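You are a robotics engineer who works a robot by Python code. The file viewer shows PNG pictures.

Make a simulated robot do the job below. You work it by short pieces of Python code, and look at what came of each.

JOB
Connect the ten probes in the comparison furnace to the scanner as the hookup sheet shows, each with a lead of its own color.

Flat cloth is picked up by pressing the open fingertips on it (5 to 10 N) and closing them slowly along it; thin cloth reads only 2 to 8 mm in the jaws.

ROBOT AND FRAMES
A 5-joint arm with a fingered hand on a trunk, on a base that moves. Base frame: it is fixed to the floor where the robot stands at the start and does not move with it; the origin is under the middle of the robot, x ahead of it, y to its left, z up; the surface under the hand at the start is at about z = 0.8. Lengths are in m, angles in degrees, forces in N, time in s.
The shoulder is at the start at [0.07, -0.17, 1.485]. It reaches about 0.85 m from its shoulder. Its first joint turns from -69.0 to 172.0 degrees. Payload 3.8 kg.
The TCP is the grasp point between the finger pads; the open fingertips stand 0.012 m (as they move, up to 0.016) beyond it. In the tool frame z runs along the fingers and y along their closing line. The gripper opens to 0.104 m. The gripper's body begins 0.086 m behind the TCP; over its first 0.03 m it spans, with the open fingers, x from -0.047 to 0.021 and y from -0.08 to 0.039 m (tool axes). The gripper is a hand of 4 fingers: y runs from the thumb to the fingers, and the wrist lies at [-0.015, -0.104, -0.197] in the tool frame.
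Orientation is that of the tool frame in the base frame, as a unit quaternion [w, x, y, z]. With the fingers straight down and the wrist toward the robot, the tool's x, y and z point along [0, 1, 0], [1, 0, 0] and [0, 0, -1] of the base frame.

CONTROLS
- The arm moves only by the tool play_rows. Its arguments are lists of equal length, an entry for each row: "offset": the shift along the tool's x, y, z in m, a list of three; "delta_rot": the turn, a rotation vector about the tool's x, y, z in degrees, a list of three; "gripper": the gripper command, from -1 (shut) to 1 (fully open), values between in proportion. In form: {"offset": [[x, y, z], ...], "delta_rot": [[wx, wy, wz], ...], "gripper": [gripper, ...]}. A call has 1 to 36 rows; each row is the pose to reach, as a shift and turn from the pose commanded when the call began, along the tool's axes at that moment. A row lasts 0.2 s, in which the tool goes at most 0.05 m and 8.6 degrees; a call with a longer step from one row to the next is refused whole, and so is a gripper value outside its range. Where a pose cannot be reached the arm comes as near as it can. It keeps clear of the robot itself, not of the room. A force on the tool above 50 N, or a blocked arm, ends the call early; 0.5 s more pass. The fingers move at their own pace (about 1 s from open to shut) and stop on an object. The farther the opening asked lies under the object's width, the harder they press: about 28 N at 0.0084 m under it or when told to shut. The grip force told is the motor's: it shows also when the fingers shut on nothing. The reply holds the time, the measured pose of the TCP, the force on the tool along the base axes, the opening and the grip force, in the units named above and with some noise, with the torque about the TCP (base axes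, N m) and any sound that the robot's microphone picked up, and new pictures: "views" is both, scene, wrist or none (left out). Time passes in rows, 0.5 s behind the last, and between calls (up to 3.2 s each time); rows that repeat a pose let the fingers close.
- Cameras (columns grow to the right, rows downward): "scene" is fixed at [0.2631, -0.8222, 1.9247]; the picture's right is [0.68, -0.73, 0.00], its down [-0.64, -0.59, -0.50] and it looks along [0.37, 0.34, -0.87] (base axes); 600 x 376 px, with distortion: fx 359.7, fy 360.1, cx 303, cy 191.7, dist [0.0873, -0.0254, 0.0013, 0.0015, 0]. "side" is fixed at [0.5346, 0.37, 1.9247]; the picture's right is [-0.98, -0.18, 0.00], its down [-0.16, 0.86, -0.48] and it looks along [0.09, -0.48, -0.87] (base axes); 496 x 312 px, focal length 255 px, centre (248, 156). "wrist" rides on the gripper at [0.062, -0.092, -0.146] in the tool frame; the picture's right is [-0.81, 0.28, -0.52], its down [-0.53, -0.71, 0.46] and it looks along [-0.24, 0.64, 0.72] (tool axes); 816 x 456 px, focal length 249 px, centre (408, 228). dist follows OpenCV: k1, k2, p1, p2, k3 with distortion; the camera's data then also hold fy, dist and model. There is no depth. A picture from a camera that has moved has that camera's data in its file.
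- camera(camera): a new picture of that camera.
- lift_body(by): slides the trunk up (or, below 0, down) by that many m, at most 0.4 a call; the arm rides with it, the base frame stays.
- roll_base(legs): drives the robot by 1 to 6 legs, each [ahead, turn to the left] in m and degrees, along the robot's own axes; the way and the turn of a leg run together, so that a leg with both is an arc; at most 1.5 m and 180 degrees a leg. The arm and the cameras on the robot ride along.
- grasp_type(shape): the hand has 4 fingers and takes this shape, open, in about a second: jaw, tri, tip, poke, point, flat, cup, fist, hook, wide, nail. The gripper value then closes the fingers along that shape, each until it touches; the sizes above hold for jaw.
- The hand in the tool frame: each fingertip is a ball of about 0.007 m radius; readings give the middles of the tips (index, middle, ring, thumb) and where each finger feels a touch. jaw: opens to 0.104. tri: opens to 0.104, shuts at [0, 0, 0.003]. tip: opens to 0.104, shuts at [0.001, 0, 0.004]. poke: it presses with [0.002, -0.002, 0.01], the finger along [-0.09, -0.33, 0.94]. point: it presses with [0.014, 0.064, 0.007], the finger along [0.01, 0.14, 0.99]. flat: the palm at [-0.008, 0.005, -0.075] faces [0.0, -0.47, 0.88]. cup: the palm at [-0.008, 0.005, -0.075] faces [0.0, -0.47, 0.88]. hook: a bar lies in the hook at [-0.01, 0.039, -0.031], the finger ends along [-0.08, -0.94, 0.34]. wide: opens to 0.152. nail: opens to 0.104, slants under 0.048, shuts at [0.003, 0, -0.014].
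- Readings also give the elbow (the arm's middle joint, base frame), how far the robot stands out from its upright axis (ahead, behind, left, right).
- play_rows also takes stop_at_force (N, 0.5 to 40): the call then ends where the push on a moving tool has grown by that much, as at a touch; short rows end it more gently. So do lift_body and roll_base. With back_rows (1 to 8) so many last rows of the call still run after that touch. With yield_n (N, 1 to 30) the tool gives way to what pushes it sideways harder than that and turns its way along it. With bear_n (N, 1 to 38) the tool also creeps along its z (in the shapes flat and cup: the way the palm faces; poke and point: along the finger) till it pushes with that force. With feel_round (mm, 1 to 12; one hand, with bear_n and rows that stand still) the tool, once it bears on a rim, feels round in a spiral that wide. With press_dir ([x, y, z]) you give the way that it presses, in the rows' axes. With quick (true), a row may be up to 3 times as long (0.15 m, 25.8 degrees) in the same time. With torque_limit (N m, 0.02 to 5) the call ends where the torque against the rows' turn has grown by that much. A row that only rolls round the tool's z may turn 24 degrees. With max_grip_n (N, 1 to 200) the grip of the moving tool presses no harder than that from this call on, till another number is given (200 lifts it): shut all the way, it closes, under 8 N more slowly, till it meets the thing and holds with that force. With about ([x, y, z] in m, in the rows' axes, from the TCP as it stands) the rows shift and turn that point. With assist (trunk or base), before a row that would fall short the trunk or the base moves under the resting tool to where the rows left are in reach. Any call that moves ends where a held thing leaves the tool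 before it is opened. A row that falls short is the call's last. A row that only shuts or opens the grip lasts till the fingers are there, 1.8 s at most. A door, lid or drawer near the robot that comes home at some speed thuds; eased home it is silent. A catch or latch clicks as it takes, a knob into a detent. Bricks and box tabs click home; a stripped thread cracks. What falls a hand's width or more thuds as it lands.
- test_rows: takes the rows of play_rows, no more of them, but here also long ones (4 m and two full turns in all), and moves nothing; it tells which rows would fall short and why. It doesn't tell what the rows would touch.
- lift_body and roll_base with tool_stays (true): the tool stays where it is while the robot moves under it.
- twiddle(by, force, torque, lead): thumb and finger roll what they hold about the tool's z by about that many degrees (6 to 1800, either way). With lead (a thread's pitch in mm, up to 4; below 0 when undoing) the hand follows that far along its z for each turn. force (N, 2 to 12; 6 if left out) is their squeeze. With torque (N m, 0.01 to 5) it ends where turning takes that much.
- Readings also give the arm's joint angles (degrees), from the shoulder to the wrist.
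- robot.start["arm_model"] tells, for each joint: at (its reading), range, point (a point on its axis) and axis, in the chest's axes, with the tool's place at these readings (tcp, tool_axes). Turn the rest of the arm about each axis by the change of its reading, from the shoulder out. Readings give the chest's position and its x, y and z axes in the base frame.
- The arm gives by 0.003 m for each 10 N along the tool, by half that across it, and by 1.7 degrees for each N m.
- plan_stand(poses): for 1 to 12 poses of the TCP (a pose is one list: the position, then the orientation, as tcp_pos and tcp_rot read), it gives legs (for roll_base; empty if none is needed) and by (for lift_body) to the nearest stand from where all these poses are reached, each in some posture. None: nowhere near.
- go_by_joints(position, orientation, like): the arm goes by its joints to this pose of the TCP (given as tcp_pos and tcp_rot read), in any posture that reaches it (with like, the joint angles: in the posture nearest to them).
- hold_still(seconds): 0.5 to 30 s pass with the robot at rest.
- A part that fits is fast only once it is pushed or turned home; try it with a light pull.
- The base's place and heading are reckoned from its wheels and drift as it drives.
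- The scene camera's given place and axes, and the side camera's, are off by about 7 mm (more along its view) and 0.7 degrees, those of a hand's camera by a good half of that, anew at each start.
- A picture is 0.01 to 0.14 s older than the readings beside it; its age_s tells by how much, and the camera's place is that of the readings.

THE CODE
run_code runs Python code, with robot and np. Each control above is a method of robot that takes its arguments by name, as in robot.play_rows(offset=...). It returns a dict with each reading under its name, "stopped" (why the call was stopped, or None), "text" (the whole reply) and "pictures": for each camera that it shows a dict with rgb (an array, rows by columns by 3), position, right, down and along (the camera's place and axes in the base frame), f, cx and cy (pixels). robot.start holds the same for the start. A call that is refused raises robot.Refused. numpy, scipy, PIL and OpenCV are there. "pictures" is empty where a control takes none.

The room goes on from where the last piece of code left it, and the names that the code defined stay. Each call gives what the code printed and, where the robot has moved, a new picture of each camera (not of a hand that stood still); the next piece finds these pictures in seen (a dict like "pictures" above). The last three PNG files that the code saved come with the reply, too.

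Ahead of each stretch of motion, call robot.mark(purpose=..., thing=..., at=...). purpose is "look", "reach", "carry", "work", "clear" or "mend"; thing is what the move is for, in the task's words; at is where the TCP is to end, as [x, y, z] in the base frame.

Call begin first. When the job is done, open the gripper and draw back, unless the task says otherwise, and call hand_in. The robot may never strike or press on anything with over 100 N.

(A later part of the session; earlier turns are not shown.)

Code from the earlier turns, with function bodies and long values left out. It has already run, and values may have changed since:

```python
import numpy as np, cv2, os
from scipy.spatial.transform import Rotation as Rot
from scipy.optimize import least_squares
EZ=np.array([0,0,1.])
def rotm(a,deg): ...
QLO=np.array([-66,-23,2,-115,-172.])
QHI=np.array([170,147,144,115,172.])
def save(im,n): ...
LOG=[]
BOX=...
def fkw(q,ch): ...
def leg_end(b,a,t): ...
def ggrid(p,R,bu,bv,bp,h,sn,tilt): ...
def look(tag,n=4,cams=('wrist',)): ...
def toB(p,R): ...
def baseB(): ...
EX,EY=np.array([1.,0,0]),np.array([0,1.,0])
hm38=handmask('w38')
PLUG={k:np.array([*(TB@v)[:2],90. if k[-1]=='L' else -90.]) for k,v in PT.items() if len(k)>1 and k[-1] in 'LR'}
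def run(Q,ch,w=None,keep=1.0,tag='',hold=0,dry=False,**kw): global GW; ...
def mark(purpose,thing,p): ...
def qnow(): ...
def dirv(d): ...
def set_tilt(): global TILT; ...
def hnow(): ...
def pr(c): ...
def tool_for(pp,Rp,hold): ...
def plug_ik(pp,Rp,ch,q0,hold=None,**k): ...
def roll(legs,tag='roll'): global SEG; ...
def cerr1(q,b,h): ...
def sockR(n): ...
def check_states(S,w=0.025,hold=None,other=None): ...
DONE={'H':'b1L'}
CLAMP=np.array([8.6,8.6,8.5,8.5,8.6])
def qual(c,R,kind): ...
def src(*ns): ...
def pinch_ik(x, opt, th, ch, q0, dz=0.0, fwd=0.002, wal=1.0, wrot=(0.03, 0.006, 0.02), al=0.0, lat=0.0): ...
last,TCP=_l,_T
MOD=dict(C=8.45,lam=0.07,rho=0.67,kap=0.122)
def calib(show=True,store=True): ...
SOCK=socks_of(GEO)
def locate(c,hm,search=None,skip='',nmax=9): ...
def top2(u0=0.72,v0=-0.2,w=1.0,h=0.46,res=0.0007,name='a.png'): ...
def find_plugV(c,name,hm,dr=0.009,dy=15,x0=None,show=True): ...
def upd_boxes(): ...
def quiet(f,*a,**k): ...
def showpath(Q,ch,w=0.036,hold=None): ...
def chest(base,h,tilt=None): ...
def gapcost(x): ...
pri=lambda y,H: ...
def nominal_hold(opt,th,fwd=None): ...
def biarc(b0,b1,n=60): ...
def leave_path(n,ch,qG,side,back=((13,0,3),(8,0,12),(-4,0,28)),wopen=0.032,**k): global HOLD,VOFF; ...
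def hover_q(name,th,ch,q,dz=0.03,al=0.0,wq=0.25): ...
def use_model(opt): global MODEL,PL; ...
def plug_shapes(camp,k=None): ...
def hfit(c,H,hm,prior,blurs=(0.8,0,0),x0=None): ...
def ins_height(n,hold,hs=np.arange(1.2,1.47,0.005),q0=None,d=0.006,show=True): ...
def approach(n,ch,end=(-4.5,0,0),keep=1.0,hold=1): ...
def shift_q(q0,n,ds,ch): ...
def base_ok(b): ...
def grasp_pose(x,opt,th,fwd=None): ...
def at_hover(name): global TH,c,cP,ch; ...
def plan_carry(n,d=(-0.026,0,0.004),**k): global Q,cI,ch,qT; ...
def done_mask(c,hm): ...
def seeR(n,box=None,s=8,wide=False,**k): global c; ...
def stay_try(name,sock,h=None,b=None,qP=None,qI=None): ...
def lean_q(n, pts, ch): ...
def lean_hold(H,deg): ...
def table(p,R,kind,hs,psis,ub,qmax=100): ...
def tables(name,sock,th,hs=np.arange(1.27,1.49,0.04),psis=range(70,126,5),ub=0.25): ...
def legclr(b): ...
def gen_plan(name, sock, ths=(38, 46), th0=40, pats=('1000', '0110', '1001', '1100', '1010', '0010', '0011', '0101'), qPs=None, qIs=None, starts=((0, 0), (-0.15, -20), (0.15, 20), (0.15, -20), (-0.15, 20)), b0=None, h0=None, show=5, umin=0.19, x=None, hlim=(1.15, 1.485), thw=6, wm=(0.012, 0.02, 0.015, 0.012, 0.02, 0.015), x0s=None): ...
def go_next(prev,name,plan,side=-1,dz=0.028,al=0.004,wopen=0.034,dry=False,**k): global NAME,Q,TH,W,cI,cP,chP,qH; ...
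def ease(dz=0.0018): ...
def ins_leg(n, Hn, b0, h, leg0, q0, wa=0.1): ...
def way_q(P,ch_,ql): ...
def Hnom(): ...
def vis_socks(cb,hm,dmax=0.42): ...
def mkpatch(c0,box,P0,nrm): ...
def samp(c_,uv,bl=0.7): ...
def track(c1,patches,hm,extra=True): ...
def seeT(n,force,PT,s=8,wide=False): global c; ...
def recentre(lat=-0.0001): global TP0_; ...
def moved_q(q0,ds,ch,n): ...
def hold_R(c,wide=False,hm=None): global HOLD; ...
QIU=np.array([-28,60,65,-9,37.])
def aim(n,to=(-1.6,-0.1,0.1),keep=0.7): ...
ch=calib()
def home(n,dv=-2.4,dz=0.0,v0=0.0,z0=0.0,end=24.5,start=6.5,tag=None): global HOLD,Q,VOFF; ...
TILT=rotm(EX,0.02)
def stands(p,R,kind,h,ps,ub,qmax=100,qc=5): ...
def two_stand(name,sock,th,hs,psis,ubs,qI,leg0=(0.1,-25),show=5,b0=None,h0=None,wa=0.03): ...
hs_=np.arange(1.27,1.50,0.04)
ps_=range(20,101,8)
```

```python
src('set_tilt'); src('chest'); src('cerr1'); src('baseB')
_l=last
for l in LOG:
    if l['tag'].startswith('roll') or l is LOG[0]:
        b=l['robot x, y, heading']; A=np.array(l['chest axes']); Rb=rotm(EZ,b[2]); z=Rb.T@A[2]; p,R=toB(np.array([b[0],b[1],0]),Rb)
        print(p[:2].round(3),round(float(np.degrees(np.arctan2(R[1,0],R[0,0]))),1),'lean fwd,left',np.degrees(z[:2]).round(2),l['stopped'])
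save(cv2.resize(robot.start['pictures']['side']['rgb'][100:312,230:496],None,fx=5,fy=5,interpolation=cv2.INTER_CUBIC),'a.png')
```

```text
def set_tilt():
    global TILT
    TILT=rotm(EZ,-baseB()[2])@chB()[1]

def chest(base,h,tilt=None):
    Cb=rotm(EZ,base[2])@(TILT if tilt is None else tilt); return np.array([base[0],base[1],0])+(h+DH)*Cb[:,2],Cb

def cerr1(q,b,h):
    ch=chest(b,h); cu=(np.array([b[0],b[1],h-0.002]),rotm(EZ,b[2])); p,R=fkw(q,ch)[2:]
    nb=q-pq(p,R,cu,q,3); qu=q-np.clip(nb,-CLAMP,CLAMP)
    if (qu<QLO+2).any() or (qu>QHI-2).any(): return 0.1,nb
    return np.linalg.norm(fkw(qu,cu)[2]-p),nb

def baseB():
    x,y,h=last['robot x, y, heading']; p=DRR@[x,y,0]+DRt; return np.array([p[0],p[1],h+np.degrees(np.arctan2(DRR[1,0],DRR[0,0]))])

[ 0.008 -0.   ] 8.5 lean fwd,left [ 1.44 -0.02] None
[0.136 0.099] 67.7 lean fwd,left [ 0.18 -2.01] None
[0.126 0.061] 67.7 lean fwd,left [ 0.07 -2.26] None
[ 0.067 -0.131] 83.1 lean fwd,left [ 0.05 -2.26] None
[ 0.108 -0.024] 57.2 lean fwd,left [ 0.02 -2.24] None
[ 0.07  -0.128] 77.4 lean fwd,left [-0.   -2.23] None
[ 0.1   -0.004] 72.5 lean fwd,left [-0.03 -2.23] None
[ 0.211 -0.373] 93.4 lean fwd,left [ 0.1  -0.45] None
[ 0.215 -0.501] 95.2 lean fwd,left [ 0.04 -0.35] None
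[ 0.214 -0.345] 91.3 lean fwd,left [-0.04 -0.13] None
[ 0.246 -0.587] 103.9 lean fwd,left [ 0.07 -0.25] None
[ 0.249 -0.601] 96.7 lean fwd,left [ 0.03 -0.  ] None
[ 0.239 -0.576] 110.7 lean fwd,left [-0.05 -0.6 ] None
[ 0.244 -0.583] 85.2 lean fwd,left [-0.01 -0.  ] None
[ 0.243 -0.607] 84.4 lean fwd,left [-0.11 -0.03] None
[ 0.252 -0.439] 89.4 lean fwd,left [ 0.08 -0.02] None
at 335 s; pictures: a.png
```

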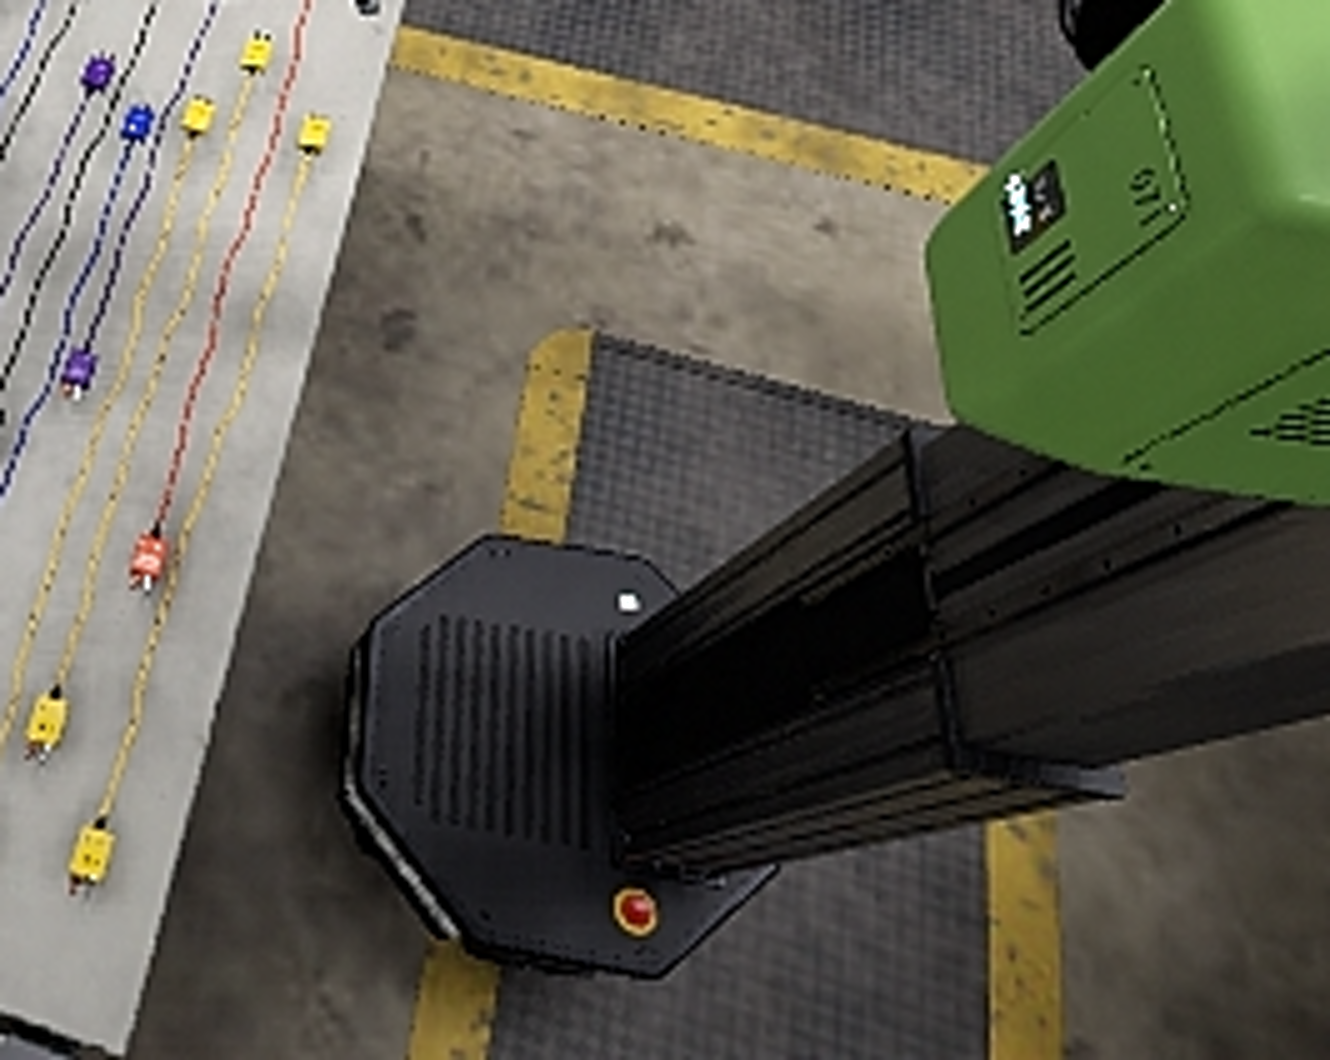

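```python
TILT=rotm(EX,1.1); hs_=np.arange(1.24,1.50,0.06); ps_=range(20,61,5)
print('psi ',' '.join(f'{p:^12d}' for p in ps_))
for nm in ['p1L','y2L','y1L','oL','b2L','y3L']:
    print(nm); table(*grasp_pose(PLUG[nm],'L',33),'pick',hs_,ps_,0.16)
for n in 'EGA':
    print(n); table(*tool_for(SOCK[n]-[0.006,0,0],sockR(n),nominal_hold('L',33)),'ins',hs_,ps_,0.16)
```

```text
psi       20           25           30           35           40           45           50           55           60     
p1L
1.24       -            -            -       0.508( 5.1)  0.436( 2.5)  0.375( 1.1)  0.319( 0.5)  0.266( 0.3)  0.215( 0.2)
1.30       -            -            -            -       0.500( 1.4)  0.151( 0.4)  0.335( 0.2)  0.254( 0.1)       -     
1.36       -            -            -            -       0.171( 0.1)  0.177( 0.1)  0.196( 0.1)       -            -     
1.42       -            -            -            -       0.184( 0.1)  0.199( 0.1)  0.242( 0.1)  0.590( 6.2)       -     
1.48       -            -            -            -            -       0.208( 1.9)  0.253( 0.2)  0.434( 0.7)  0.464(21.1)
y2L
1.24  0.405( 3.1)  0.353( 1.2)  0.297( 0.4)       -            -            -            -            -            -     
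1.30  0.468( 2.6)  0.394( 1.1)  0.321( 0.3)       -            -            -            -            -            -     
1.36       -       0.481( 1.3)  0.371( 0.3)       -            -            -            -            -            -     
1.42       -            -            -            -            -            -            -            -            -     
1.48       -            -            -       0.236( 0.0)  0.545( 1.4)  0.555(16.1)       -            -            -     
y1L
1.24  0.559( 5.3)  0.503( 2.2)  0.450( 0.8)  0.278( 0.1)       -            -            -            -            -     
1.30       -       0.557( 1.8)  0.484( 0.6)  0.288( 0.1)       -            -            -            -            -     
1.36       -            -       0.552( 0.8)  0.297( 0.0)       -            -            -            -            -     
1.42       -            -            -       0.300( 0.0)       -            -            -            -            -     
1.48       -            -            -       0.300( 0.0)       -            -            -            -            -     
oL
1.24  0.245( 2.6)  0.197( 1.1)  0.144( 0.8)       -            -            -            -            -            -     
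1.30  0.298( 2.3)  0.235( 1.0)  0.167( 0.3)       -            -            -            -            -            -     
1.36       -       0.305( 1.1)  0.213( 0.3)  0.583( 5.6)  0.570(27.4)       -            -            -            -     
1.42       -            -       0.317( 0.6)  0.511( 1.8)  0.515( 9.1)       -            -            -            -     
1.48       -            -            -       0.084( 0.0)  0.426( 1.7)  0.426(23.1)       -            -            -     
b2L
1.24       -            -       0.526( 2.9)  0.469( 1.2)  0.414( 0.4)  0.353( 0.2)       -            -            -     
1.30       -            -            -       0.253( 0.1)  0.433( 0.2)       -            -            -            -     
1.36       -            -            -       0.590( 0.9)  0.283( 0.1)       -            -            -            -     
1.42       -            -            -       0.262( 0.1)  0.297( 0.1)       -            -            -            -     
1.48       -            -            -            -       0.302( 0.0)  0.454( 0.1)       -            -            -     
y3L
1.24  0.477( 1.9)  0.429( 1.3)  0.369( 1.4)       -            -            -            -            -            -     
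1.30  0.522( 1.6)  0.461( 0.6)  0.387( 0.1)       -            -            -            -            -            -     
1.36       -       0.518( 0.7)  0.423( 0.1)       -            -            -            -            -            -     
1.42       -            -       0.499( 0.3)       -            -            -            -            -            -     
1.48       -            -            -            -            -            -            -            -            -     
E
1.24  0.489( 2.0)  0.409( 1.6)  0.341( 1.4)  0.279( 1.2)  0.221( 1.1)  0.165( 1.7)  0.111( 3.9)  0.057( 6.9)       -     
1.30       -       0.461( 1.4)  0.385( 1.2)  0.318( 1.0)  0.255( 0.9)  0.196( 0.8)  0.139( 0.8)  0.083( 0.9)  0.027( 1.8)
1.36       -            -       0.463( 1.2)  0.381( 0.9)  0.310( 0.8)  0.245( 0.7)  0.184( 0.7)  0.124( 0.7)  0.065( 0.6)
1.42       -            -            -            -       0.412( 0.9)  0.327( 0.7)  0.254( 0.7)  0.186( 0.6)  0.121( 0.6)
1.48       -            -            -            -            -            -            -       0.309( 0.9)  0.219( 0.7)
G
1.24       -       0.540( 0.9)  0.477( 0.9)  0.418( 0.8)  0.361( 0.7)  0.307( 0.7)  0.253( 1.4)  0.200( 3.4)  0.146( 6.1)
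1.30       -            -       0.541( 0.7)  0.475( 0.6)  0.413( 0.6)  0.354( 0.6)  0.297( 0.6)  0.240( 0.6)  0.183( 0.6)
1.36       -            -            -       0.577( 0.6)  0.499( 0.5)  0.430( 0.5)  0.364( 0.5)  0.301( 0.5)  0.239( 0.6)
1.42       -            -            -            -            -            -       0.499( 0.5)  0.408( 0.9)  0.330( 1.9)
1.48       -            -            -            -            -            -            -            -            -     
A
1.24       -            -       0.541( 1.4)  0.479( 1.2)  0.421( 1.1)  0.365( 1.7)  0.311( 3.9)  0.257( 6.9)       -     
1.30       -            -       0.585( 1.2)  0.518( 1.0)  0.455( 0.9)  0.396( 0.8)  0.339( 0.8)  0.283( 0.9)  0.227( 1.8)
1.36       -            -            -       0.581( 0.9)  0.510( 0.8)  0.445( 0.7)  0.384( 0.7)  0.324( 0.7)  0.265( 0.6)
1.42       -            -            -            -            -       0.527( 0.7)  0.454( 0.7)  0.386( 0.6)  0.321( 0.6)
1.48       -            -            -            -            -            -            -       0.509( 0.9)  0.419( 0.7)
at 335 s; pictures: none, as the robot has not moved
```

```python
def crossings(name,sock,th,hs,ubs,psis=np.arange(22,80,1.0),dh=(0,),qcP=3,qcI=3):
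    opt=name[-1]; P_=grasp_pose(PLUG[name],opt,th); I_=tool_for(SOCK[sock]-[0.006,0,0],sockR(sock),nominal_hold(opt,th)); out=[]
    for ub in ubs:
        for h in hs:
            SP=[stands(*P_,'pick',h,ps,ub,qc=qcP) for ps in psis]
            for d_ in dh:
                SI=[stands(*I_,'ins',h+d_,ps,ub,qc=qcI) for ps in psis]; best=None
                for a,b in zip(SP,SI):
                    for x in a:
                        for y in b:
                            e=abs(x['b'][1]-y['b'][1])
                            if e<0.03 and (best is None or e<best[0]): best=(e,x,y)
                if best is None: continue
                _,x,y=best
                def f(z):
                    b=np.array([ub,z[0]/100,z[1]]); r=[]
                    for (p,R),q,hh in((P_,z[2:7],h),(I_,z[7:12],h+d_)): pp,RR=fkw(q,chest(b,hh))[2:]; r+=[(pp-p)*1000,Rot.from_matrix(RR@R.T).as_rotvec(degrees=True)]
                    return np.concatenate(r)
                s=least_squares(f,np.r_[x['b'][1]*100,x['b'][2],x['q'],y['q']],x_scale=5,max_nfev=30); z=s.x; b=np.array([ub,z[0]/100,z[1]])
                if np.linalg.norm(s.fun)>1 or not base_ok(b): continue
                x=dict(a=0,t=0,b=b,h=h,q=z[2:7]); y=dict(a=0,t=0,b=b,h=h+d_,q=z[7:12]); qual(x,P_[1],'pick'); qual(y,I_[1],'ins'); x['tot']=x['qc']+gapcost(x); y['tot']=y['qc']+gapcost(y); bi=biarc(baseB(),b,20)
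                out.append((x['tot']+y['tot']+bi[0]+(0.8+3*abs(h-hnow()))*(abs(h-hnow())>0.004)+(0.8+3*abs(d_))*(d_!=0),'x',th,x,y,np.array(bi[1]).ravel(),0))
    out.sort(key=lambda r:r[0])
    for r in out[:5]: print(f'total {r[0]:.1f} legs',r[5].round(3)); pr(r[3]); pr(r[4])
    return out
TILT=rotm(EX,0.3)
GP=crossings('p1L','E',33,(1.35,hnow(),1.42),(0.18,0.22,0.25),psis=np.arange(36,70,1.5))
```

```text
total 4.7 legs [  0.      5.      0.652   3.92    0.    -49.184]
a 0.000 t 0.0 h 1.390 b [ 0.18   0.209 49.128] q [ -4.  24.  75. -25.  77.] k [ 0.6 -0.2  0.2] ax [0.2 0.7 0.7] s 0.13 gap 3 qc 0.1 tot 0.1
a 0.000 t 0.0 h 1.390 b [ 0.18   0.209 49.128] q [ -7.  49.  76. -82. 150.] k [ 0.3  0.8 -0.9] ax [-0.8 -0.6 -0.2] s 0.15 gap 1 qc 0.6 tot 0.6
total 5.6 legs [  0.      5.      0.683   3.344   0.    -47.914]
a 0.000 t 0.0 h 1.420 b [ 0.18   0.24  49.822] q [ -6.  25.  68. -17.  79.] k [ 0.6 -0.2  0.1] ax [0.2 0.7 0.6] s 0.12 gap 4 qc 0.1 tot 0.1
a 0.000 t 0.0 h 1.420 b [ 0.18   0.24  49.822] q [ -9.  49.  69. -74. 152.] k [ 0.3  0.7 -1. ] ax [-0.8 -0.6 -0.1] s 0.14 gap 1 qc 0.6 tot 0.6
total 5.7 legs [  0.      5.      0.62    4.589   0.    -50.442]
a 0.000 t 0.0 h 1.350 b [ 0.18   0.177 48.539] q [ -2.  22.  83. -35.  74.] k [ 0.6 -0.3  0.2] ax [0.2 0.7 0.7] s 0.14 gap 3 qc 0.1 tot 0.1
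a 0.000 t 0.0 h 1.350 b [ 0.18   0.177 48.539] q [ -4.  49.  84. -91. 147.] k [-0.4 -1.   0.8] ax [0.8 0.5 0.2] s 0.16 gap 0 qc 0.7 tot 0.7
at 335 s; pictures: none, as the robot has not moved
```

```python
top2(u0=0.85,v0=0.65,w=1.2,h=0.9,res=0.0012)
GP=crossings('p1L','E',33,(hnow(),),(0.19,0.2,0.21),psis=np.arange(44,60,1.0)); print(BOX.keys())
```

```text
total 4.6 legs [  0.      5.      0.662   1.99    0.    -48.455]
a 0.000 t 0.0 h 1.390 b [ 0.19   0.22  47.926] q [ -6.  23.  78. -26.  76.] k [ 0.6 -0.2  0.2] ax [0.2 0.7 0.7] s 0.13 gap 3 qc 0.1 tot 0.1
a 0.000 t 0.0 h 1.390 b [ 0.19   0.22  47.926] q [ -9.  49.  79. -82. 150.] k [-0.3 -0.8  0.9] ax [0.8 0.6 0.1] s 0.15 gap 1 qc 0.6 tot 0.6
dict_keys(['table', 'scanner', 'furnace', 'fl', 'fu', 'plug H', 'plug L', 'plug C', 'plug 6', 'plug M', 'plug 7', 'plug 8', 'plug 9', 'plug 10', 'plug 1'])
at 335 s; pictures: a.png
```

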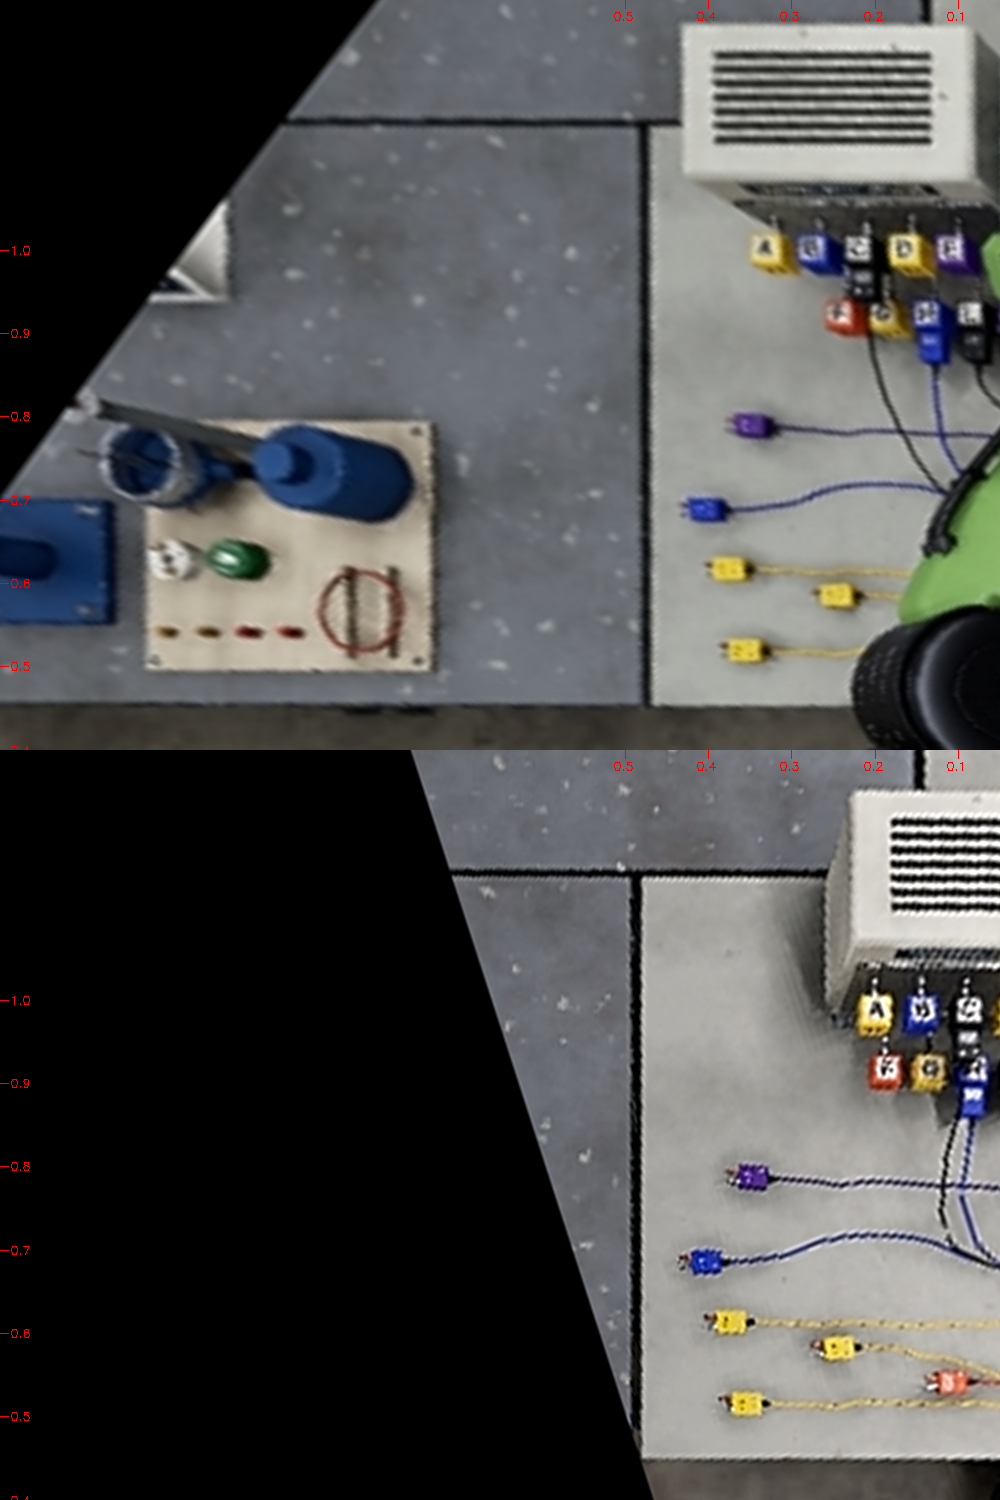

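```python
BOX['board']=(0.49,0.80,0.72,1.1,0.79,0.86); BOX['bottle']=(0.66,0.80,0.75,1.0,0.79,1.05)
print(BOX.keys(), 'sheet' in check_states([(qnow(),ch)],0.02))
def arc_turn(b0,b1,back=False):
    d=np.array(b1[:2])-b0[:2]; sg=-1 if back else 1; t=2*((np.degrees(np.arctan2(sg*d[1],sg*d[0]))-b0[2]+180)%360-180); return [(sg*np.linalg.norm(d)/np.sinc(np.radians(t)/2/np.pi),t),(0,b1[2]-b0[2]-t)]
def drive_states(q,legs,h,b0=None,n=6):
    b=baseB() if b0 is None else b0; S=[]
    for a,t in legs:
        S+=[(q,chest(leg_end(b,a*s,t*s),h)) for s in np.linspace(0,1,n)]; b=np.array(leg_end(b,a,t))
    return S
NAME='p1L'; _,_,TH,cP,cI,_,_=GP[0]; chP=chest(cP['b'],cP['h']); LEGS=arc_turn(baseB(),cP['b']); print(LEGS)
qH=hover_q(NAME,TH,chP,cP['q'],dz=0.03,al=-0.015); print('hover',qH.round())
qV=way_q(np.array([0.75,0.17,0.95]),chP,qnow()+(qH-qnow())*0.6); print('travel',qV.round(),fkw(qV,ch)[2].round(3))
S=drive_states(qV,LEGS,hnow()); print([fkw(*s)[2].round(2).tolist() for s in S]); print(check_states(S,0.034))
use_model('R'); Q,W=leave_path('1',ch,qV,-1,lift_=0.0,wxy=0.3,wopen=0.034); showpath(Q[5:],ch,0.034); run(Q,ch,w=W,keep=0.3,dry=True)
```

```text
dict_keys(['table', 'scanner', 'furnace', 'fl', 'fu', 'plug H', 'plug L', 'plug C', 'plug 6', 'plug M', 'plug 7', 'plug 8', 'plug 9', 'plug 10', 'plug 1', 'board', 'bottle']) False
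[(np.float64(0.6632553102988853), np.float64(11.98976832154051)), (0, np.float64(-53.45544173634322))]
hover [-10.  27.  85. -27.  79.]
travel [-41.  68.  78.  43.  77.] [ 0.698 -0.101  0.951]
[[0.7, -0.11, 0.95], [0.69, 0.05, 0.95], [0.67, 0.2, 0.95], [0.64, 0.35, 0.95], [0.6, 0.49, 0.95], [0.56, 0.64, 0.95], [0.56, 0.64, 0.95], [0.64, 0.56, 0.95], [0.69, 0.48, 0.95], [0.73, 0.38, 0.95], [0.75, 0.28, 0.95], [0.75, 0.17, 0.95]]
gear 0.081 bottle bench 0.130 arm 0.16
[[0.88, -0.1, 0.94], [0.84, -0.08, 0.94], [0.81, -0.07, 0.94], [0.77, -0.08, 0.95], [0.73, -0.09, 0.95], [0.7, -0.1, 0.95]]
[[-49.0, 84.0, 89.0, -21.0, 64.0], [-46.0, 82.0, 82.0, 11.0, 70.0], [-43.0, 73.0, 78.0, 36.0, 75.0]]
13 rows gear 0.016 scanner bench 0.126 arm 0.16 max gap 0.005
dry ok 18 (np.float64(0.024154767395572267), np.float64(6.8989311075370825))
at 335 s; pictures: scene, wrist, side
```

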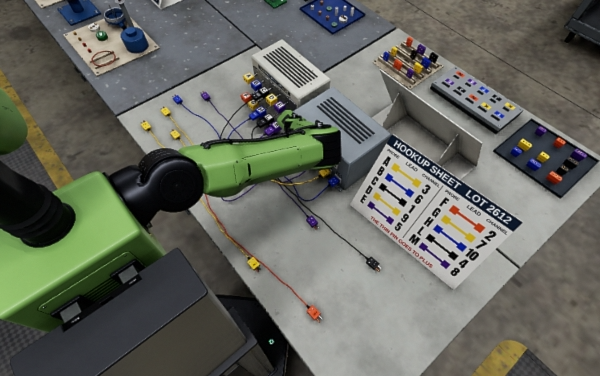

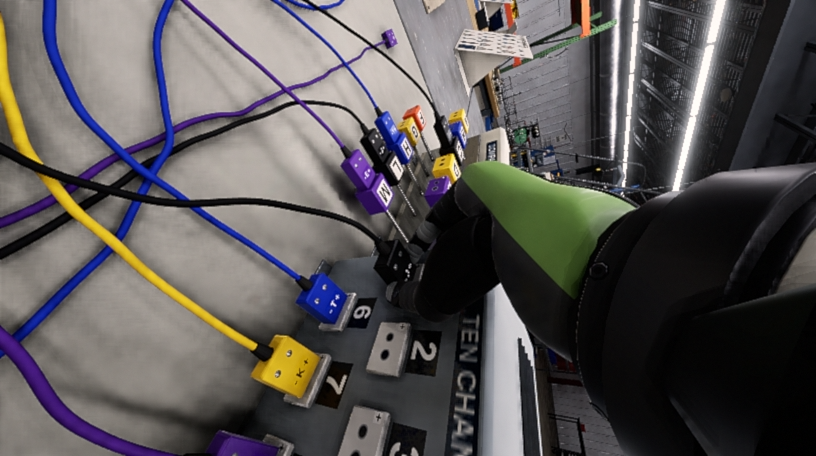

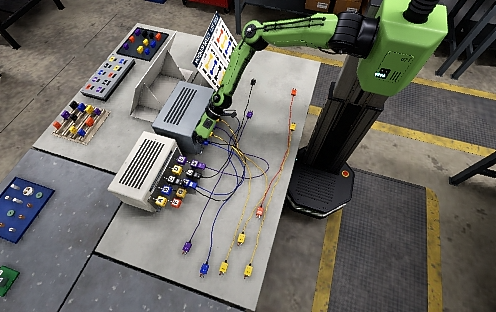

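```python
for q in ([-25,50,92,-25,62],[-30,55,95,-25,60],[-35,58,100,-25,60],[-30,50,105,-25,62],[-28,48,100,-22,65],[-35,55,105,-22,62]):
    q=np.array(q,float); S=drive_states(q,LEGS,hnow()); P=np.array([fkw(*s)[2] for s in S]); print(q,'now',P[0].round(2),'max v',P[:,1].max().round(2),'end',P[-1].round(2),check_states(S,0.034))
```

```text
[-25.  50.  92. -25.  62.] now [ 0.75 -0.04  0.88] max v 0.71 end [0.83 0.19 0.88] gear 0.013 board bench 0.062 arm 0.21
[-30.  55.  95. -25.  60.] now [ 0.76 -0.06  0.89] max v 0.7 end [0.82 0.17 0.89] gear 0.020 board bench 0.071 arm 0.21
[-35.  58. 100. -25.  60.] now [ 0.73 -0.08  0.89] max v 0.67 end [0.79 0.17 0.89] gear 0.030 board bench 0.076 arm 0.22
[-30.  50. 105. -25.  62.] now [ 0.66 -0.04  0.91] max v 0.7 end [0.76 0.25 0.91] gear 0.044 board bench 0.091 arm 0.24
[-28.  48. 100. -22.  65.] now [ 0.68 -0.03  0.89] max v 0.7 end [0.78 0.24 0.89] gear 0.030 board bench 0.077 arm 0.23
[-35.  55. 105. -22.  62.] now [ 0.67 -0.06  0.9 ] max v 0.67 end [0.75 0.22 0.9 ] gear 0.041 board bench 0.086 arm 0.24
at 335 s; pictures: none, as the robot has not moved
```

```python
def biarc_t(b0,b1,t1):
    d=np.array(b1[:2])-b0[:2]; f=lambda t:np.sinc(np.radians(t)/2/np.pi); t2=b1[2]-b0[2]-t1
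    a=np.linalg.solve(np.array([dirv(b0[2]+t1/2)[:2]*f(t1),dirv(b0[2]+t1+t2/2)[:2]*f(t2)]).T,d); return [(a[0],t1),(a[1],t2)]
qV=np.array([-33,54,104,-22,62.])
for t1 in(15,20,25,30,40):
    L=biarc_t(baseB(),cP['b'],t1); S=drive_states(qV,L,hnow(),n=10); P=np.array([fkw(*s)[2] for s in S]); print(t1,np.round(L,3).tolist(),'max v',P[:,1].max().round(2),'min ub',min(s[1][0][0] for s in S).round(3),check_states(S,0.034))
```

```text
15 [[0.618, 15.0], [0.051, -56.466]] max v 0.66 min ub 0.184 gear 0.054 board bench 0.089 arm 0.23
20 [[0.541, 20.0], [0.137, -61.466]] max v 0.6 min ub 0.164 gear 0.102 plug C bench 0.089 arm 0.23
25 [[0.463, 25.0], [0.224, -66.466]] max v 0.54 min ub 0.148 gear 0.102 plug C bench 0.089 arm 0.23
30 [[0.385, 30.0], [0.313, -71.466]] max v 0.48 min ub 0.133 gear 0.102 plug C bench 0.089 arm 0.23
40 [[0.224, 40.0], [0.493, -81.466]] max v 0.39 min ub 0.108 gear 0.102 plug C bench 0.089 arm 0.23
at 335 s; pictures: none, as the robot has not moved
```

```python
LEGS=biarc_t(baseB(),cP['b'],22)
Q,W=leave_path('1',ch,qV,-1,lift_=0.02,wxy=0.3,wopen=0.034); showpath(Q[5:],ch,0.034)
mark('clear','black lead plug in channel 1',fkw(qV,ch)[2])
r=run(Q,ch,w=W,keep=0.3,tag='leave 1')
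if r is not None and not r['stopped']:
    mark('reach','purple lead plug for probe E',fkw(qH,chP)[2])
    roll(LEGS); use_model('L'); c=look('arrive L',8); locate(c,hm38); set_tilt(); ch=calib()
```

```text
[[0.87, -0.1, 0.94], [0.81, -0.06, 0.94], [0.74, -0.05, 0.93], [0.69, -0.05, 0.92], [0.67, -0.05, 0.91]]
[[-49.0, 83.0, 90.0, -25.0, 63.0], [-37.0, 68.0, 102.0, -24.0, 62.0], [-33.0, 54.0, 104.0, -22.0, 62.0]]
10 rows gear 0.020 plug 1 bench 0.091 arm 0.22 max gap 0.004
[leave 1] 15 rows; miss mm [ 0.4 -1.9 -0.6] deg [-0.17 -0.07 -0.23]
tcpB [ 0.671  -0.0501  0.907 ] q [-32.9  53.9 104.4 -22.8  61.9] F [-0.3661 -0.2569 -0.9   ] w 0.0333 ff 0.1 base [ 0.252 -0.439 89.392] tilt [0.02 0.  ] stop None
tcpB [0.7605 0.2413 0.9091] q [-31.3  50.2 110.9 -31.   56.3] F [ 0.9094 -0.6731 -0.9   ] w 0.0333 ff 0.0 base [ 0.184  0.216 48.592] tilt [ 1.68 -1.45] stop None
located: shift [ 0.3 -2.6  0.1] view [-0.  -0.  -0.2  0.3  0.3  0. ] px {'G': 0.06, 'H': 0.27}
calib dp [ 2.2  0.7 -0.2] dr [0.  0.2 0.1] err 5.7 bias [ 1.9 -4.9  6.  -8.1 -6.8]
at 345 s; pictures: scene, wrist, side
```

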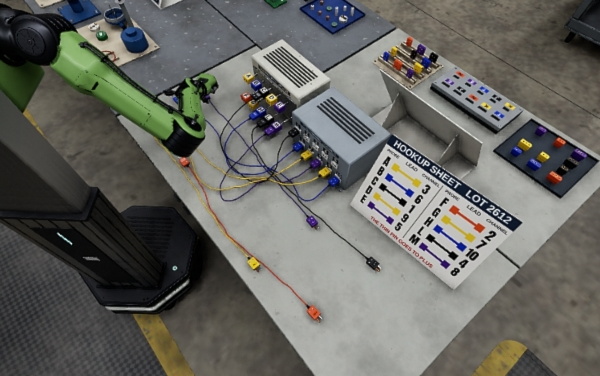

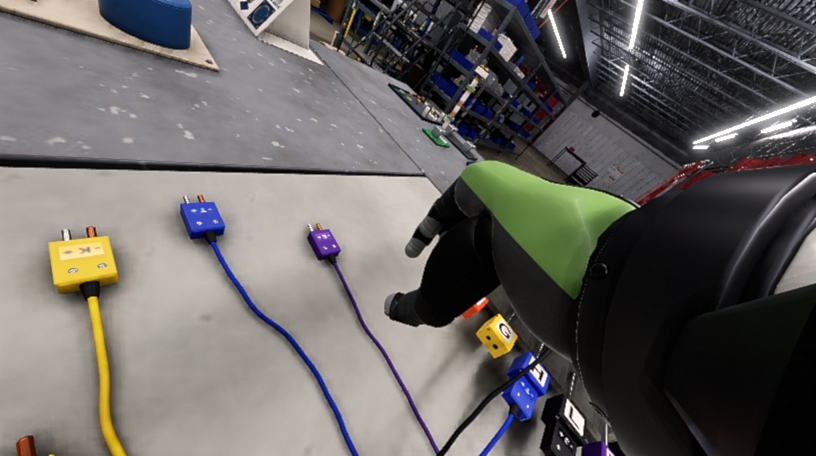

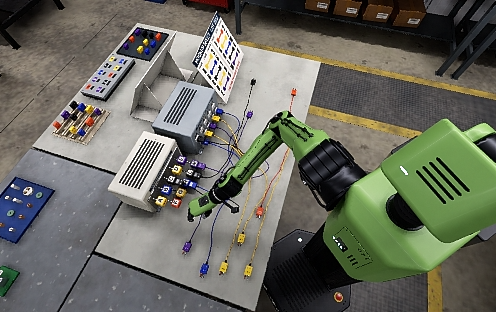

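```python
for nm in['p1L','b2L','y1L']: PLUG[nm]=find_plugV(c,nm,hm38,dr=0.012)
print(np.degrees(Rot.from_matrix(TILT).as_rotvec()).round(2),last['chest axes'])
for th in(30,33,36):
    q,e,rv=pinch_ik(PLUG['p1L'],'L',th,ch,cP['q'],wrot=(0.03,0.02,0.012)); g=cerr1(q,baseB(),hnow()); print('pick',th,q.round(),rv.round(1),'gap',round(g[0],3),g[1].round(1))
    q,e,rv=plug_ik(SOCK['E']-[0.006,0,0],sockR('E'),ch,cI['q'],nominal_hold('L',th),wrot=(0.012,0.025,0.025)); g=cerr1(q,baseB(),hnow()); print('  ins',q.round(),rv.round(1),'gap',round(g[0],3),g[1].round(1))
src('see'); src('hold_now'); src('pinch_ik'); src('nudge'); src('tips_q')
```

```text
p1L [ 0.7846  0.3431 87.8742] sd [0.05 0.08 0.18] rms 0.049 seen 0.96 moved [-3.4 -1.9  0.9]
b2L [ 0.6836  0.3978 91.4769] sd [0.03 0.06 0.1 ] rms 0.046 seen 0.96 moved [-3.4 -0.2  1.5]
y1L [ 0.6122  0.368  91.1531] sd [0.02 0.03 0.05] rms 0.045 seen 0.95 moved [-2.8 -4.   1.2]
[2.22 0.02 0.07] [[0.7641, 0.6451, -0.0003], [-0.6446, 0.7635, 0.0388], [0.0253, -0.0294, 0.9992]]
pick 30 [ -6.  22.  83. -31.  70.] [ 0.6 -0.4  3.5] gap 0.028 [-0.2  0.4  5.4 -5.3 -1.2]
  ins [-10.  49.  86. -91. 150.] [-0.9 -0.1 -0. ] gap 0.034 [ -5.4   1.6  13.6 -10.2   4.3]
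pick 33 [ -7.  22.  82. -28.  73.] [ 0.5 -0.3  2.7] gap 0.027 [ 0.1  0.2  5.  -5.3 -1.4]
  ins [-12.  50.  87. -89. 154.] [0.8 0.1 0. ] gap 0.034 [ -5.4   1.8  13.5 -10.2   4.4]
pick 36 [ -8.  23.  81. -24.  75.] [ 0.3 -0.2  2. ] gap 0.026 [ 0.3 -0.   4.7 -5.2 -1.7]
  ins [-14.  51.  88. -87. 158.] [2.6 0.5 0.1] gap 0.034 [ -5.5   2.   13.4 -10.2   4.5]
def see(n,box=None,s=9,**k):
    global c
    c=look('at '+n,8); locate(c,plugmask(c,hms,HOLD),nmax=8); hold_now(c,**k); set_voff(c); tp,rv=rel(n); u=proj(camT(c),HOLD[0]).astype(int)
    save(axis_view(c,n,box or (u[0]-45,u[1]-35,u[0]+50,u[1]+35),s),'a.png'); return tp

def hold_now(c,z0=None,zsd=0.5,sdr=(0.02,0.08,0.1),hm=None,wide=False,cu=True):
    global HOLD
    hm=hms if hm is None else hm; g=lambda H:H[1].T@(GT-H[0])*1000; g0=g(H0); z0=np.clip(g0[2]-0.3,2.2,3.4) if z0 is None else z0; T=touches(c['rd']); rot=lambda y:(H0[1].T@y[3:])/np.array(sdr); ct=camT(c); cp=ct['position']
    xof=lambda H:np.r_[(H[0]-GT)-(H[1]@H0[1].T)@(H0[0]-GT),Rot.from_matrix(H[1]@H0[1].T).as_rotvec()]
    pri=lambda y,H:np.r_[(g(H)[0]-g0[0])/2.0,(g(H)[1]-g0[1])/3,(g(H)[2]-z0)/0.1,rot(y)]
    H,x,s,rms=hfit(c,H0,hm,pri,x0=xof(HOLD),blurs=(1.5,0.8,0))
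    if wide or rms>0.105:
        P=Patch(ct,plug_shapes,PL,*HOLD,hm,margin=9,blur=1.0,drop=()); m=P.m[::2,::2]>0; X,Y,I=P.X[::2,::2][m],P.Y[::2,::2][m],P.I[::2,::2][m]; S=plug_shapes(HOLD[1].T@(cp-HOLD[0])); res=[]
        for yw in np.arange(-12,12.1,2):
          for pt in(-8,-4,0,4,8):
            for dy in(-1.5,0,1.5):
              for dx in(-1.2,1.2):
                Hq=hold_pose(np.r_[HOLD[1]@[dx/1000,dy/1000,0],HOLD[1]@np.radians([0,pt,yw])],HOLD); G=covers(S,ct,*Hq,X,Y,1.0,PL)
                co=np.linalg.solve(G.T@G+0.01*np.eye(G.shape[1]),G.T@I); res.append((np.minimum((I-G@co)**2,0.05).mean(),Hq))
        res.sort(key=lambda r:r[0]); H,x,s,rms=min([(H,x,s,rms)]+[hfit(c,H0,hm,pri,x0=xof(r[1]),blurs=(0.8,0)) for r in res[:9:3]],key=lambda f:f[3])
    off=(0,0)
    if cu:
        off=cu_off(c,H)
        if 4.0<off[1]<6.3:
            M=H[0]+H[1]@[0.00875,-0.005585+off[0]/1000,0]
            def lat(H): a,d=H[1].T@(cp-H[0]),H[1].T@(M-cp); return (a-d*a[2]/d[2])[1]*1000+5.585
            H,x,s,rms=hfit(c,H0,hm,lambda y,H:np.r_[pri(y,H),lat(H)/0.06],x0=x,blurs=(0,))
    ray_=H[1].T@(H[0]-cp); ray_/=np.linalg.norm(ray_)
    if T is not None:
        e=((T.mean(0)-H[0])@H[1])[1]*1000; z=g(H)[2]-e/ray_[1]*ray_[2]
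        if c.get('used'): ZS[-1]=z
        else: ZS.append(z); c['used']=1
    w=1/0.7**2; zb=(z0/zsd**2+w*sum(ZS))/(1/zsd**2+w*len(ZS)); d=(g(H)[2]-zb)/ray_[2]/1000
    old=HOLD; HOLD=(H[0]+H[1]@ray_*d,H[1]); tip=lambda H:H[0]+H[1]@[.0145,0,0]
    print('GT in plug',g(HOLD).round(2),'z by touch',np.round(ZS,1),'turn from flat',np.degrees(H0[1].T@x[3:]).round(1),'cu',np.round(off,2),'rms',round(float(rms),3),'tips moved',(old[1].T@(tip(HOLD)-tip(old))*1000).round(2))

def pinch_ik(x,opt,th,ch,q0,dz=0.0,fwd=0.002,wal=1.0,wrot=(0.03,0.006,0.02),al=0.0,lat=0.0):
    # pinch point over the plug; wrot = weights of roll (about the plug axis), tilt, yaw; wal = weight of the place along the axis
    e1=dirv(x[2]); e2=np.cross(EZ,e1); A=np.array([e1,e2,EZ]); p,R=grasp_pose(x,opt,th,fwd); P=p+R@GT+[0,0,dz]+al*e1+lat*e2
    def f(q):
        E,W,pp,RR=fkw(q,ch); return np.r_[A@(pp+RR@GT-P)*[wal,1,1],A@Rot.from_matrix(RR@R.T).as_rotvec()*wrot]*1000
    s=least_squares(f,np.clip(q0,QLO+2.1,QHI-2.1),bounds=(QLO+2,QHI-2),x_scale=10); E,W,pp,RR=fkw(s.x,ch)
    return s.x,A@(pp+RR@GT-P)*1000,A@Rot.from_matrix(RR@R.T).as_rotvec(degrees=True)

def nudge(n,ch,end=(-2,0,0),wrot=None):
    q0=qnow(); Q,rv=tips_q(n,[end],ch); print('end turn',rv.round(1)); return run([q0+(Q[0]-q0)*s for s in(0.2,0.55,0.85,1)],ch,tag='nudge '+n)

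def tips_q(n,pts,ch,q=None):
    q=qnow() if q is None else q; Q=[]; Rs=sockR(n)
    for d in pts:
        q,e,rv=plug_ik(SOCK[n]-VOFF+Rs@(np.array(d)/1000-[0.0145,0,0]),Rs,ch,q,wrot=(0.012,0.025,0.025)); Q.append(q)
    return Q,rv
at 345 s; pictures: none, as the robot has not moved
```

```python
def table2(p,R,kind,hs,psis,ub,qmax=100):
    V=np.arange(-0.6,0.7,0.01)
    for h in hs:
        row=[]
        for ps in psis:
            best=None
            for sn in(1,-1):
                g,q,nn=ggrid(p,R,V*0+ub,V,V*0+ps,h,sn,TILT); ok=(q>QLO).all(-1)&(q<QHI).all(-1)
                for i in np.where(ok[:-1]&ok[1:]&(g[:-1]*g[1:]<0)&(np.abs(q[:-1]-q[1:]).max(-1)<30))[0]:
                    t=g[i]/(g[i]-g[i+1]); c_=dict(a=0,t=0,h=h,b=np.array([ub,V[i]+0.01*t,ps]),q=q[i]+t*(q[i+1]-q[i]))
                    if c_['q'][0]<qmax and qual(c_,R,kind)<5:
                        c_['tot']=c_['qc']+gapcost(c_)
                        if best is None or c_['tot']<best['tot']: best=c_
            row.append(f"{best['b'][1]:5.2f}/{best['qc']:3.1f}/{min(best['gap']*1000,99):2.0f}" if best else '     -      ')
        print(f'{h:.2f}',' '.join(row))
TILT=rotm(EX,2.22); hs_=np.arange(1.12,1.49,0.09); ps_=range(20,81,6)
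print('psi ',' '.join(f'{p:^12d}' for p in ps_))
for nm in ['p1L','y2L','y1L','oL','b2L','y3L']:
    print(nm); table2(*grasp_pose(PLUG[nm],'L',33),'pick',hs_,ps_,0.12)
for n in 'EG':
    print(n); table2(*tool_for(SOCK[n]-[0.006,0,0],sockR(n),nominal_hold('L',33)),'ins',hs_,ps_,0.12)
```

```text
psi       20           26           32           38           44           50           56           62           68           74           80     
p1L
1.12      -            -            -        0.37/4.0/ 5      -            -            -            -            -            -            -      
1.21      -            -            -            -            -        0.32/2.9/ 8  0.26/1.5/ 8  0.21/1.2/ 8  0.15/2.2/ 9 -0.07/1.9/26 -0.13/1.3/37
1.30      -            -            -            -        0.46/1.1/23  0.37/0.4/19  0.28/0.1/19  0.18/0.1/20      -            -            -      
1.39      -            -            -            -            -        0.18/0.1/28      -            -            -            -            -      
1.48      -            -            -            -            -        0.21/1.6/35  0.38/0.3/40      -            -            -            -      
y2L
1.12      -            -            -            -            -            -            -            -            -            -            -      
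1.21      -        0.36/1.8/10  0.30/1.0/ 9      -            -            -            -            -            -            -            -      
1.30  0.52/3.6/12  0.42/1.2/ 6  0.33/0.2/ 5      -            -            -            -            -            -            -            -      
1.39      -            -        0.40/0.3/19      -            -            -            -            -            -            -            -      
1.48      -            -            -        0.52/0.8/38      -            -            -            -            -            -            -      
y1L
1.12      -            -            -            -            -            -            -            -            -            -            -      
1.21      -        0.50/4.0/ 7  0.44/1.3/ 9  0.38/0.4/ 7      -            -            -            -            -            -            -      
1.30      -        0.58/2.4/10  0.49/0.7/ 6  0.39/0.1/10      -            -            -            -            -            -            -      
1.39      -            -        0.62/1.1/27  0.44/0.1/20      -            -            -            -            -            -            -      
1.48      -            -            -        0.31/0.0/26  0.66/1.5/42      -            -            -            -            -            -      
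oL
1.12      -            -            -            -            -            -            -            -            -            -            -      
1.21  0.26/3.6/11  0.20/2.5/13  0.15/3.2/ 9      -            -            -            -            -            -            -            -      
1.30  0.33/2.9/ 6  0.25/0.9/ 1  0.16/0.2/ 4      -            -            -            -            -            -            -            -      
1.39      -        0.40/1.4/25  0.23/0.2/15      -            -            -            -            -            -            -            -      
1.48      -            -            -        0.43/1.2/39      -            -            -            -            -            -            -      
b2L
1.12      -            -            -            -        0.35/4.1/12  0.30/3.7/10      -            -            -            -            -      
1.21      -            -            -        0.45/2.1/ 5  0.39/0.8/ 5  0.33/0.3/ 4  0.27/0.2/ 9      -            -            -            -      
1.30      -            -        0.60/2.4/17  0.50/0.8/12  0.41/0.2/12      -            -            -            -            -            -      
1.39      -            -            -        0.25/0.1/29  0.45/0.2/24      -            -            -            -            -            -      
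1.48      -            -            -            -        0.31/0.1/28  0.63/1.6/43      -            -            -            -            -      
y3L
1.12      -            -            -            -            -            -            -            -            -            -            -      
1.21  0.49/3.4/14  0.44/4.0/14  0.36/4.9/14      -            -            -            -            -            -            -            -      
1.30  0.56/1.9/ 3  0.48/0.5/ 0      -            -            -            -            -            -            -            -            -      
1.39      -        0.58/0.8/17  0.34/0.0/16      -            -            -            -            -            -            -            -      
1.48      -            -        0.33/0.0/20      -            -            -            -            -            -            -            -      
E
1.12      -        0.42/4.5/31  0.33/4.1/27      -            -            -            -            -            -            -            -      
1.21      -        0.44/2.5/41  0.35/2.0/31  0.27/1.7/26  0.20/2.0/24  0.13/4.9/22      -            -            -            -            -      
1.30      -        0.53/3.2/69  0.41/1.6/48  0.32/1.3/36  0.24/1.1/31  0.16/1.0/28  0.09/0.9/26  0.02/1.4/25 -0.05/2.3/23 -0.11/2.7/21 -0.18/2.4/20
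1.39      -            -            -        0.43/1.4/62  0.32/1.0/54  0.24/0.9/44  0.16/0.8/39  0.08/0.8/36  0.01/0.8/34 -0.07/0.9/31 -0.13/1.2/28
1.48      -            -            -            -            -            -        0.31/1.3/61  0.20/1.0/61  0.11/1.1/55  0.03/1.7/47 -0.05/2.6/40
G
1.12  0.59/5.0/34  0.50/5.0/27  0.43/4.9/23      -            -            -            -            -            -            -            -      
1.21  0.65/1.9/59  0.55/1.5/36  0.47/1.3/28  0.39/1.1/24  0.32/1.1/22  0.26/3.0/21      -            -            -            -            -      
1.30      -        0.67/1.5/66  0.55/0.9/54  0.47/0.8/38  0.39/0.7/31  0.31/0.7/28  0.24/0.6/27  0.17/0.6/26  0.10/0.8/26  0.03/1.3/25 -0.04/1.3/23
1.39      -            -            -            -        0.53/0.7/58  0.43/0.6/57  0.34/0.6/49  0.26/0.8/44  0.18/1.4/41  0.10/2.0/38  0.03/2.6/35
1.48      -            -            -            -            -            -            -            -            -            -            -
at 345 s; pictures: none, as the robot has not moved
```

```python
print(CLAMP,MOD)
hs_=np.arange(1.15,1.29,0.025); ps_=range(32,65,4)
print('psi ',' '.join(f'{p:^12d}' for p in ps_))
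for th in(33,27):
  for ub in(0.05,0.11,0.17):
    print('theta',th,'ub',ub); table2(*tool_for(SOCK['G']-[0.006,0,0],sockR('G'),nominal_hold('L',th)),'ins',hs_,ps_,ub)
```

```text
[8.6 8.6 8.5 8.5 8.6] {'C': np.float64(8.194594340412745), 'lam': np.float64(0.04030975018222228), 'rho': np.float64(1.0662315222385859), 'kap': np.float64(0.11748862403949996)}
psi       32           36           40           44           48           52           56           60           64     
theta 33 ub 0.05
1.15  0.51/3.5/33  0.45/3.2/28  0.39/3.0/25  0.34/2.8/22  0.29/2.7/21  0.24/3.3/19  0.20/4.5/18      -            -      
1.17  0.52/2.9/37  0.46/2.5/31  0.40/2.3/27  0.35/2.1/24  0.30/2.0/22  0.25/1.9/21  0.20/2.3/19  0.16/3.2/18  0.11/4.1/17
1.20  0.54/2.7/43  0.47/2.2/35  0.41/1.9/29  0.36/1.7/26  0.31/1.5/24  0.26/1.4/22  0.21/1.4/21  0.17/1.6/20  0.12/2.0/19
1.22  0.57/2.9/50  0.49/2.1/40  0.43/1.8/33  0.37/1.6/29  0.32/1.4/26  0.27/1.3/24  0.22/1.2/23  0.18/1.2/22  0.13/1.2/20
1.25  0.62/4.7/56  0.52/2.1/47  0.45/1.7/39  0.39/1.5/33  0.34/1.4/30  0.29/1.3/27  0.24/1.2/25  0.19/1.2/24  0.14/1.2/23
1.27      -        0.55/2.5/56  0.48/1.8/46  0.41/1.5/39  0.36/1.3/34  0.30/1.2/31  0.25/1.2/29  0.20/1.1/27  0.15/1.1/25
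theta 33 ub 0.11
1.15  0.44/3.2/25  0.40/3.0/23  0.35/4.0/22      -            -            -            -            -            -      
1.17  0.46/2.2/26  0.41/2.0/24  0.36/2.0/22  0.31/3.1/22      -            -            -            -            -      
1.20  0.47/1.5/28  0.42/1.4/25  0.37/1.3/23  0.32/1.3/22  0.28/2.3/22  0.23/4.2/21      -            -            -      
1.22  0.49/1.2/32  0.43/1.1/27  0.38/1.0/25  0.34/0.9/23  0.29/0.9/22  0.24/1.6/22  0.20/3.1/21  0.15/4.9/21      -      
1.25  0.51/1.1/37  0.45/1.0/31  0.40/0.9/27  0.35/0.9/25  0.30/0.8/24  0.26/0.7/23  0.21/1.1/23  0.17/2.1/22  0.12/3.2/22
1.27  0.53/1.1/46  0.47/1.0/37  0.42/0.9/32  0.37/0.8/28  0.32/0.8/27  0.27/0.7/25  0.23/0.7/25  0.18/0.7/24  0.13/1.2/24
theta 33 ub 0.17
1.15      -            -            -            -            -            -            -            -            -      
1.17  0.42/2.3/21  0.38/4.2/21      -            -            -            -            -            -            -      
1.20  0.43/1.2/22  0.39/1.4/21  0.35/3.2/21      -            -            -            -            -            -      
1.22  0.45/0.9/23  0.40/0.8/21  0.36/0.9/21  0.32/2.4/21      -            -            -            -            -      
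1.25  0.47/0.8/24  0.42/0.7/22  0.38/0.7/21  0.33/0.7/21  0.29/1.8/21  0.25/3.9/21      -            -            -      
1.27  0.49/0.7/28  0.44/0.7/25  0.39/0.6/23  0.35/0.6/22  0.31/0.6/22  0.26/1.2/22  0.22/2.7/22  0.17/4.9/23      -      
theta 27 ub 0.05
1.15  0.53/4.2/33  0.46/3.6/29  0.40/3.2/26  0.34/3.0/24  0.29/3.3/22  0.24/4.6/21      -            -            -      
1.17  0.54/3.8/36  0.46/2.9/31  0.40/2.5/28  0.35/2.3/25  0.30/2.1/23  0.25/2.5/22  0.20/3.4/21  0.15/4.5/19      -      
1.20  0.56/4.0/40  0.48/2.7/35  0.41/2.2/30  0.36/1.9/28  0.30/1.7/25  0.25/1.6/24  0.21/1.8/22  0.16/2.3/21  0.11/3.0/19
1.22      -        0.49/2.7/39  0.43/2.1/34  0.37/1.8/30  0.31/1.6/28  0.26/1.4/26  0.21/1.4/24  0.17/1.4/23  0.12/1.6/21
1.25      -        0.52/2.9/44  0.44/2.1/38  0.38/1.7/34  0.33/1.5/31  0.27/1.4/29  0.22/1.3/27  0.18/1.3/25  0.13/1.3/24
1.27      -        0.55/3.9/48  0.47/2.2/43  0.40/1.7/38  0.34/1.5/35  0.29/1.4/32  0.24/1.3/30  0.19/1.3/28  0.14/1.3/26
theta 27 ub 0.11
1.15  0.45/3.3/27  0.39/3.9/25      -            -            -            -            -            -            -      
1.17  0.45/2.3/28  0.40/2.2/26  0.35/3.1/25      -            -            -            -            -            -      
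1.20  0.46/1.7/31  0.41/1.5/28  0.36/1.4/26  0.31/2.4/25  0.27/4.5/24      -            -            -            -      
1.22  0.48/1.4/34  0.42/1.2/30  0.37/1.1/28  0.32/1.0/26  0.28/1.8/25  0.23/3.5/25      -            -            -      
1.25  0.49/1.3/38  0.44/1.1/33  0.39/1.0/30  0.34/0.9/28  0.29/0.8/27  0.24/1.3/26  0.19/2.4/26  0.15/3.8/25      -      
1.27  0.52/1.3/45  0.46/1.1/38  0.40/0.9/34  0.35/0.8/31  0.30/0.8/29  0.25/0.7/28  0.21/0.8/28  0.16/1.4/27  0.11/2.2/26
theta 27 ub 0.17
1.15      -            -            -            -            -            -            -            -            -      
1.17  0.41/4.5/24      -            -            -            -            -            -            -            -      
1.20  0.42/1.7/25  0.38/3.6/24      -            -            -            -            -            -            -      
1.22  0.43/0.9/26  0.39/1.1/25  0.34/2.8/24      -            -            -            -            -            -      
1.25  0.45/0.8/28  0.40/0.7/26  0.36/0.8/25  0.31/2.1/25  0.27/4.6/25      -            -            -            -      
1.27  0.47/0.7/31  0.42/0.7/28  0.37/0.6/26  0.33/0.6/26  0.28/1.5/25  0.24/3.4/25      -            -            -
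at 345 s; pictures: none, as the robot has not moved
```

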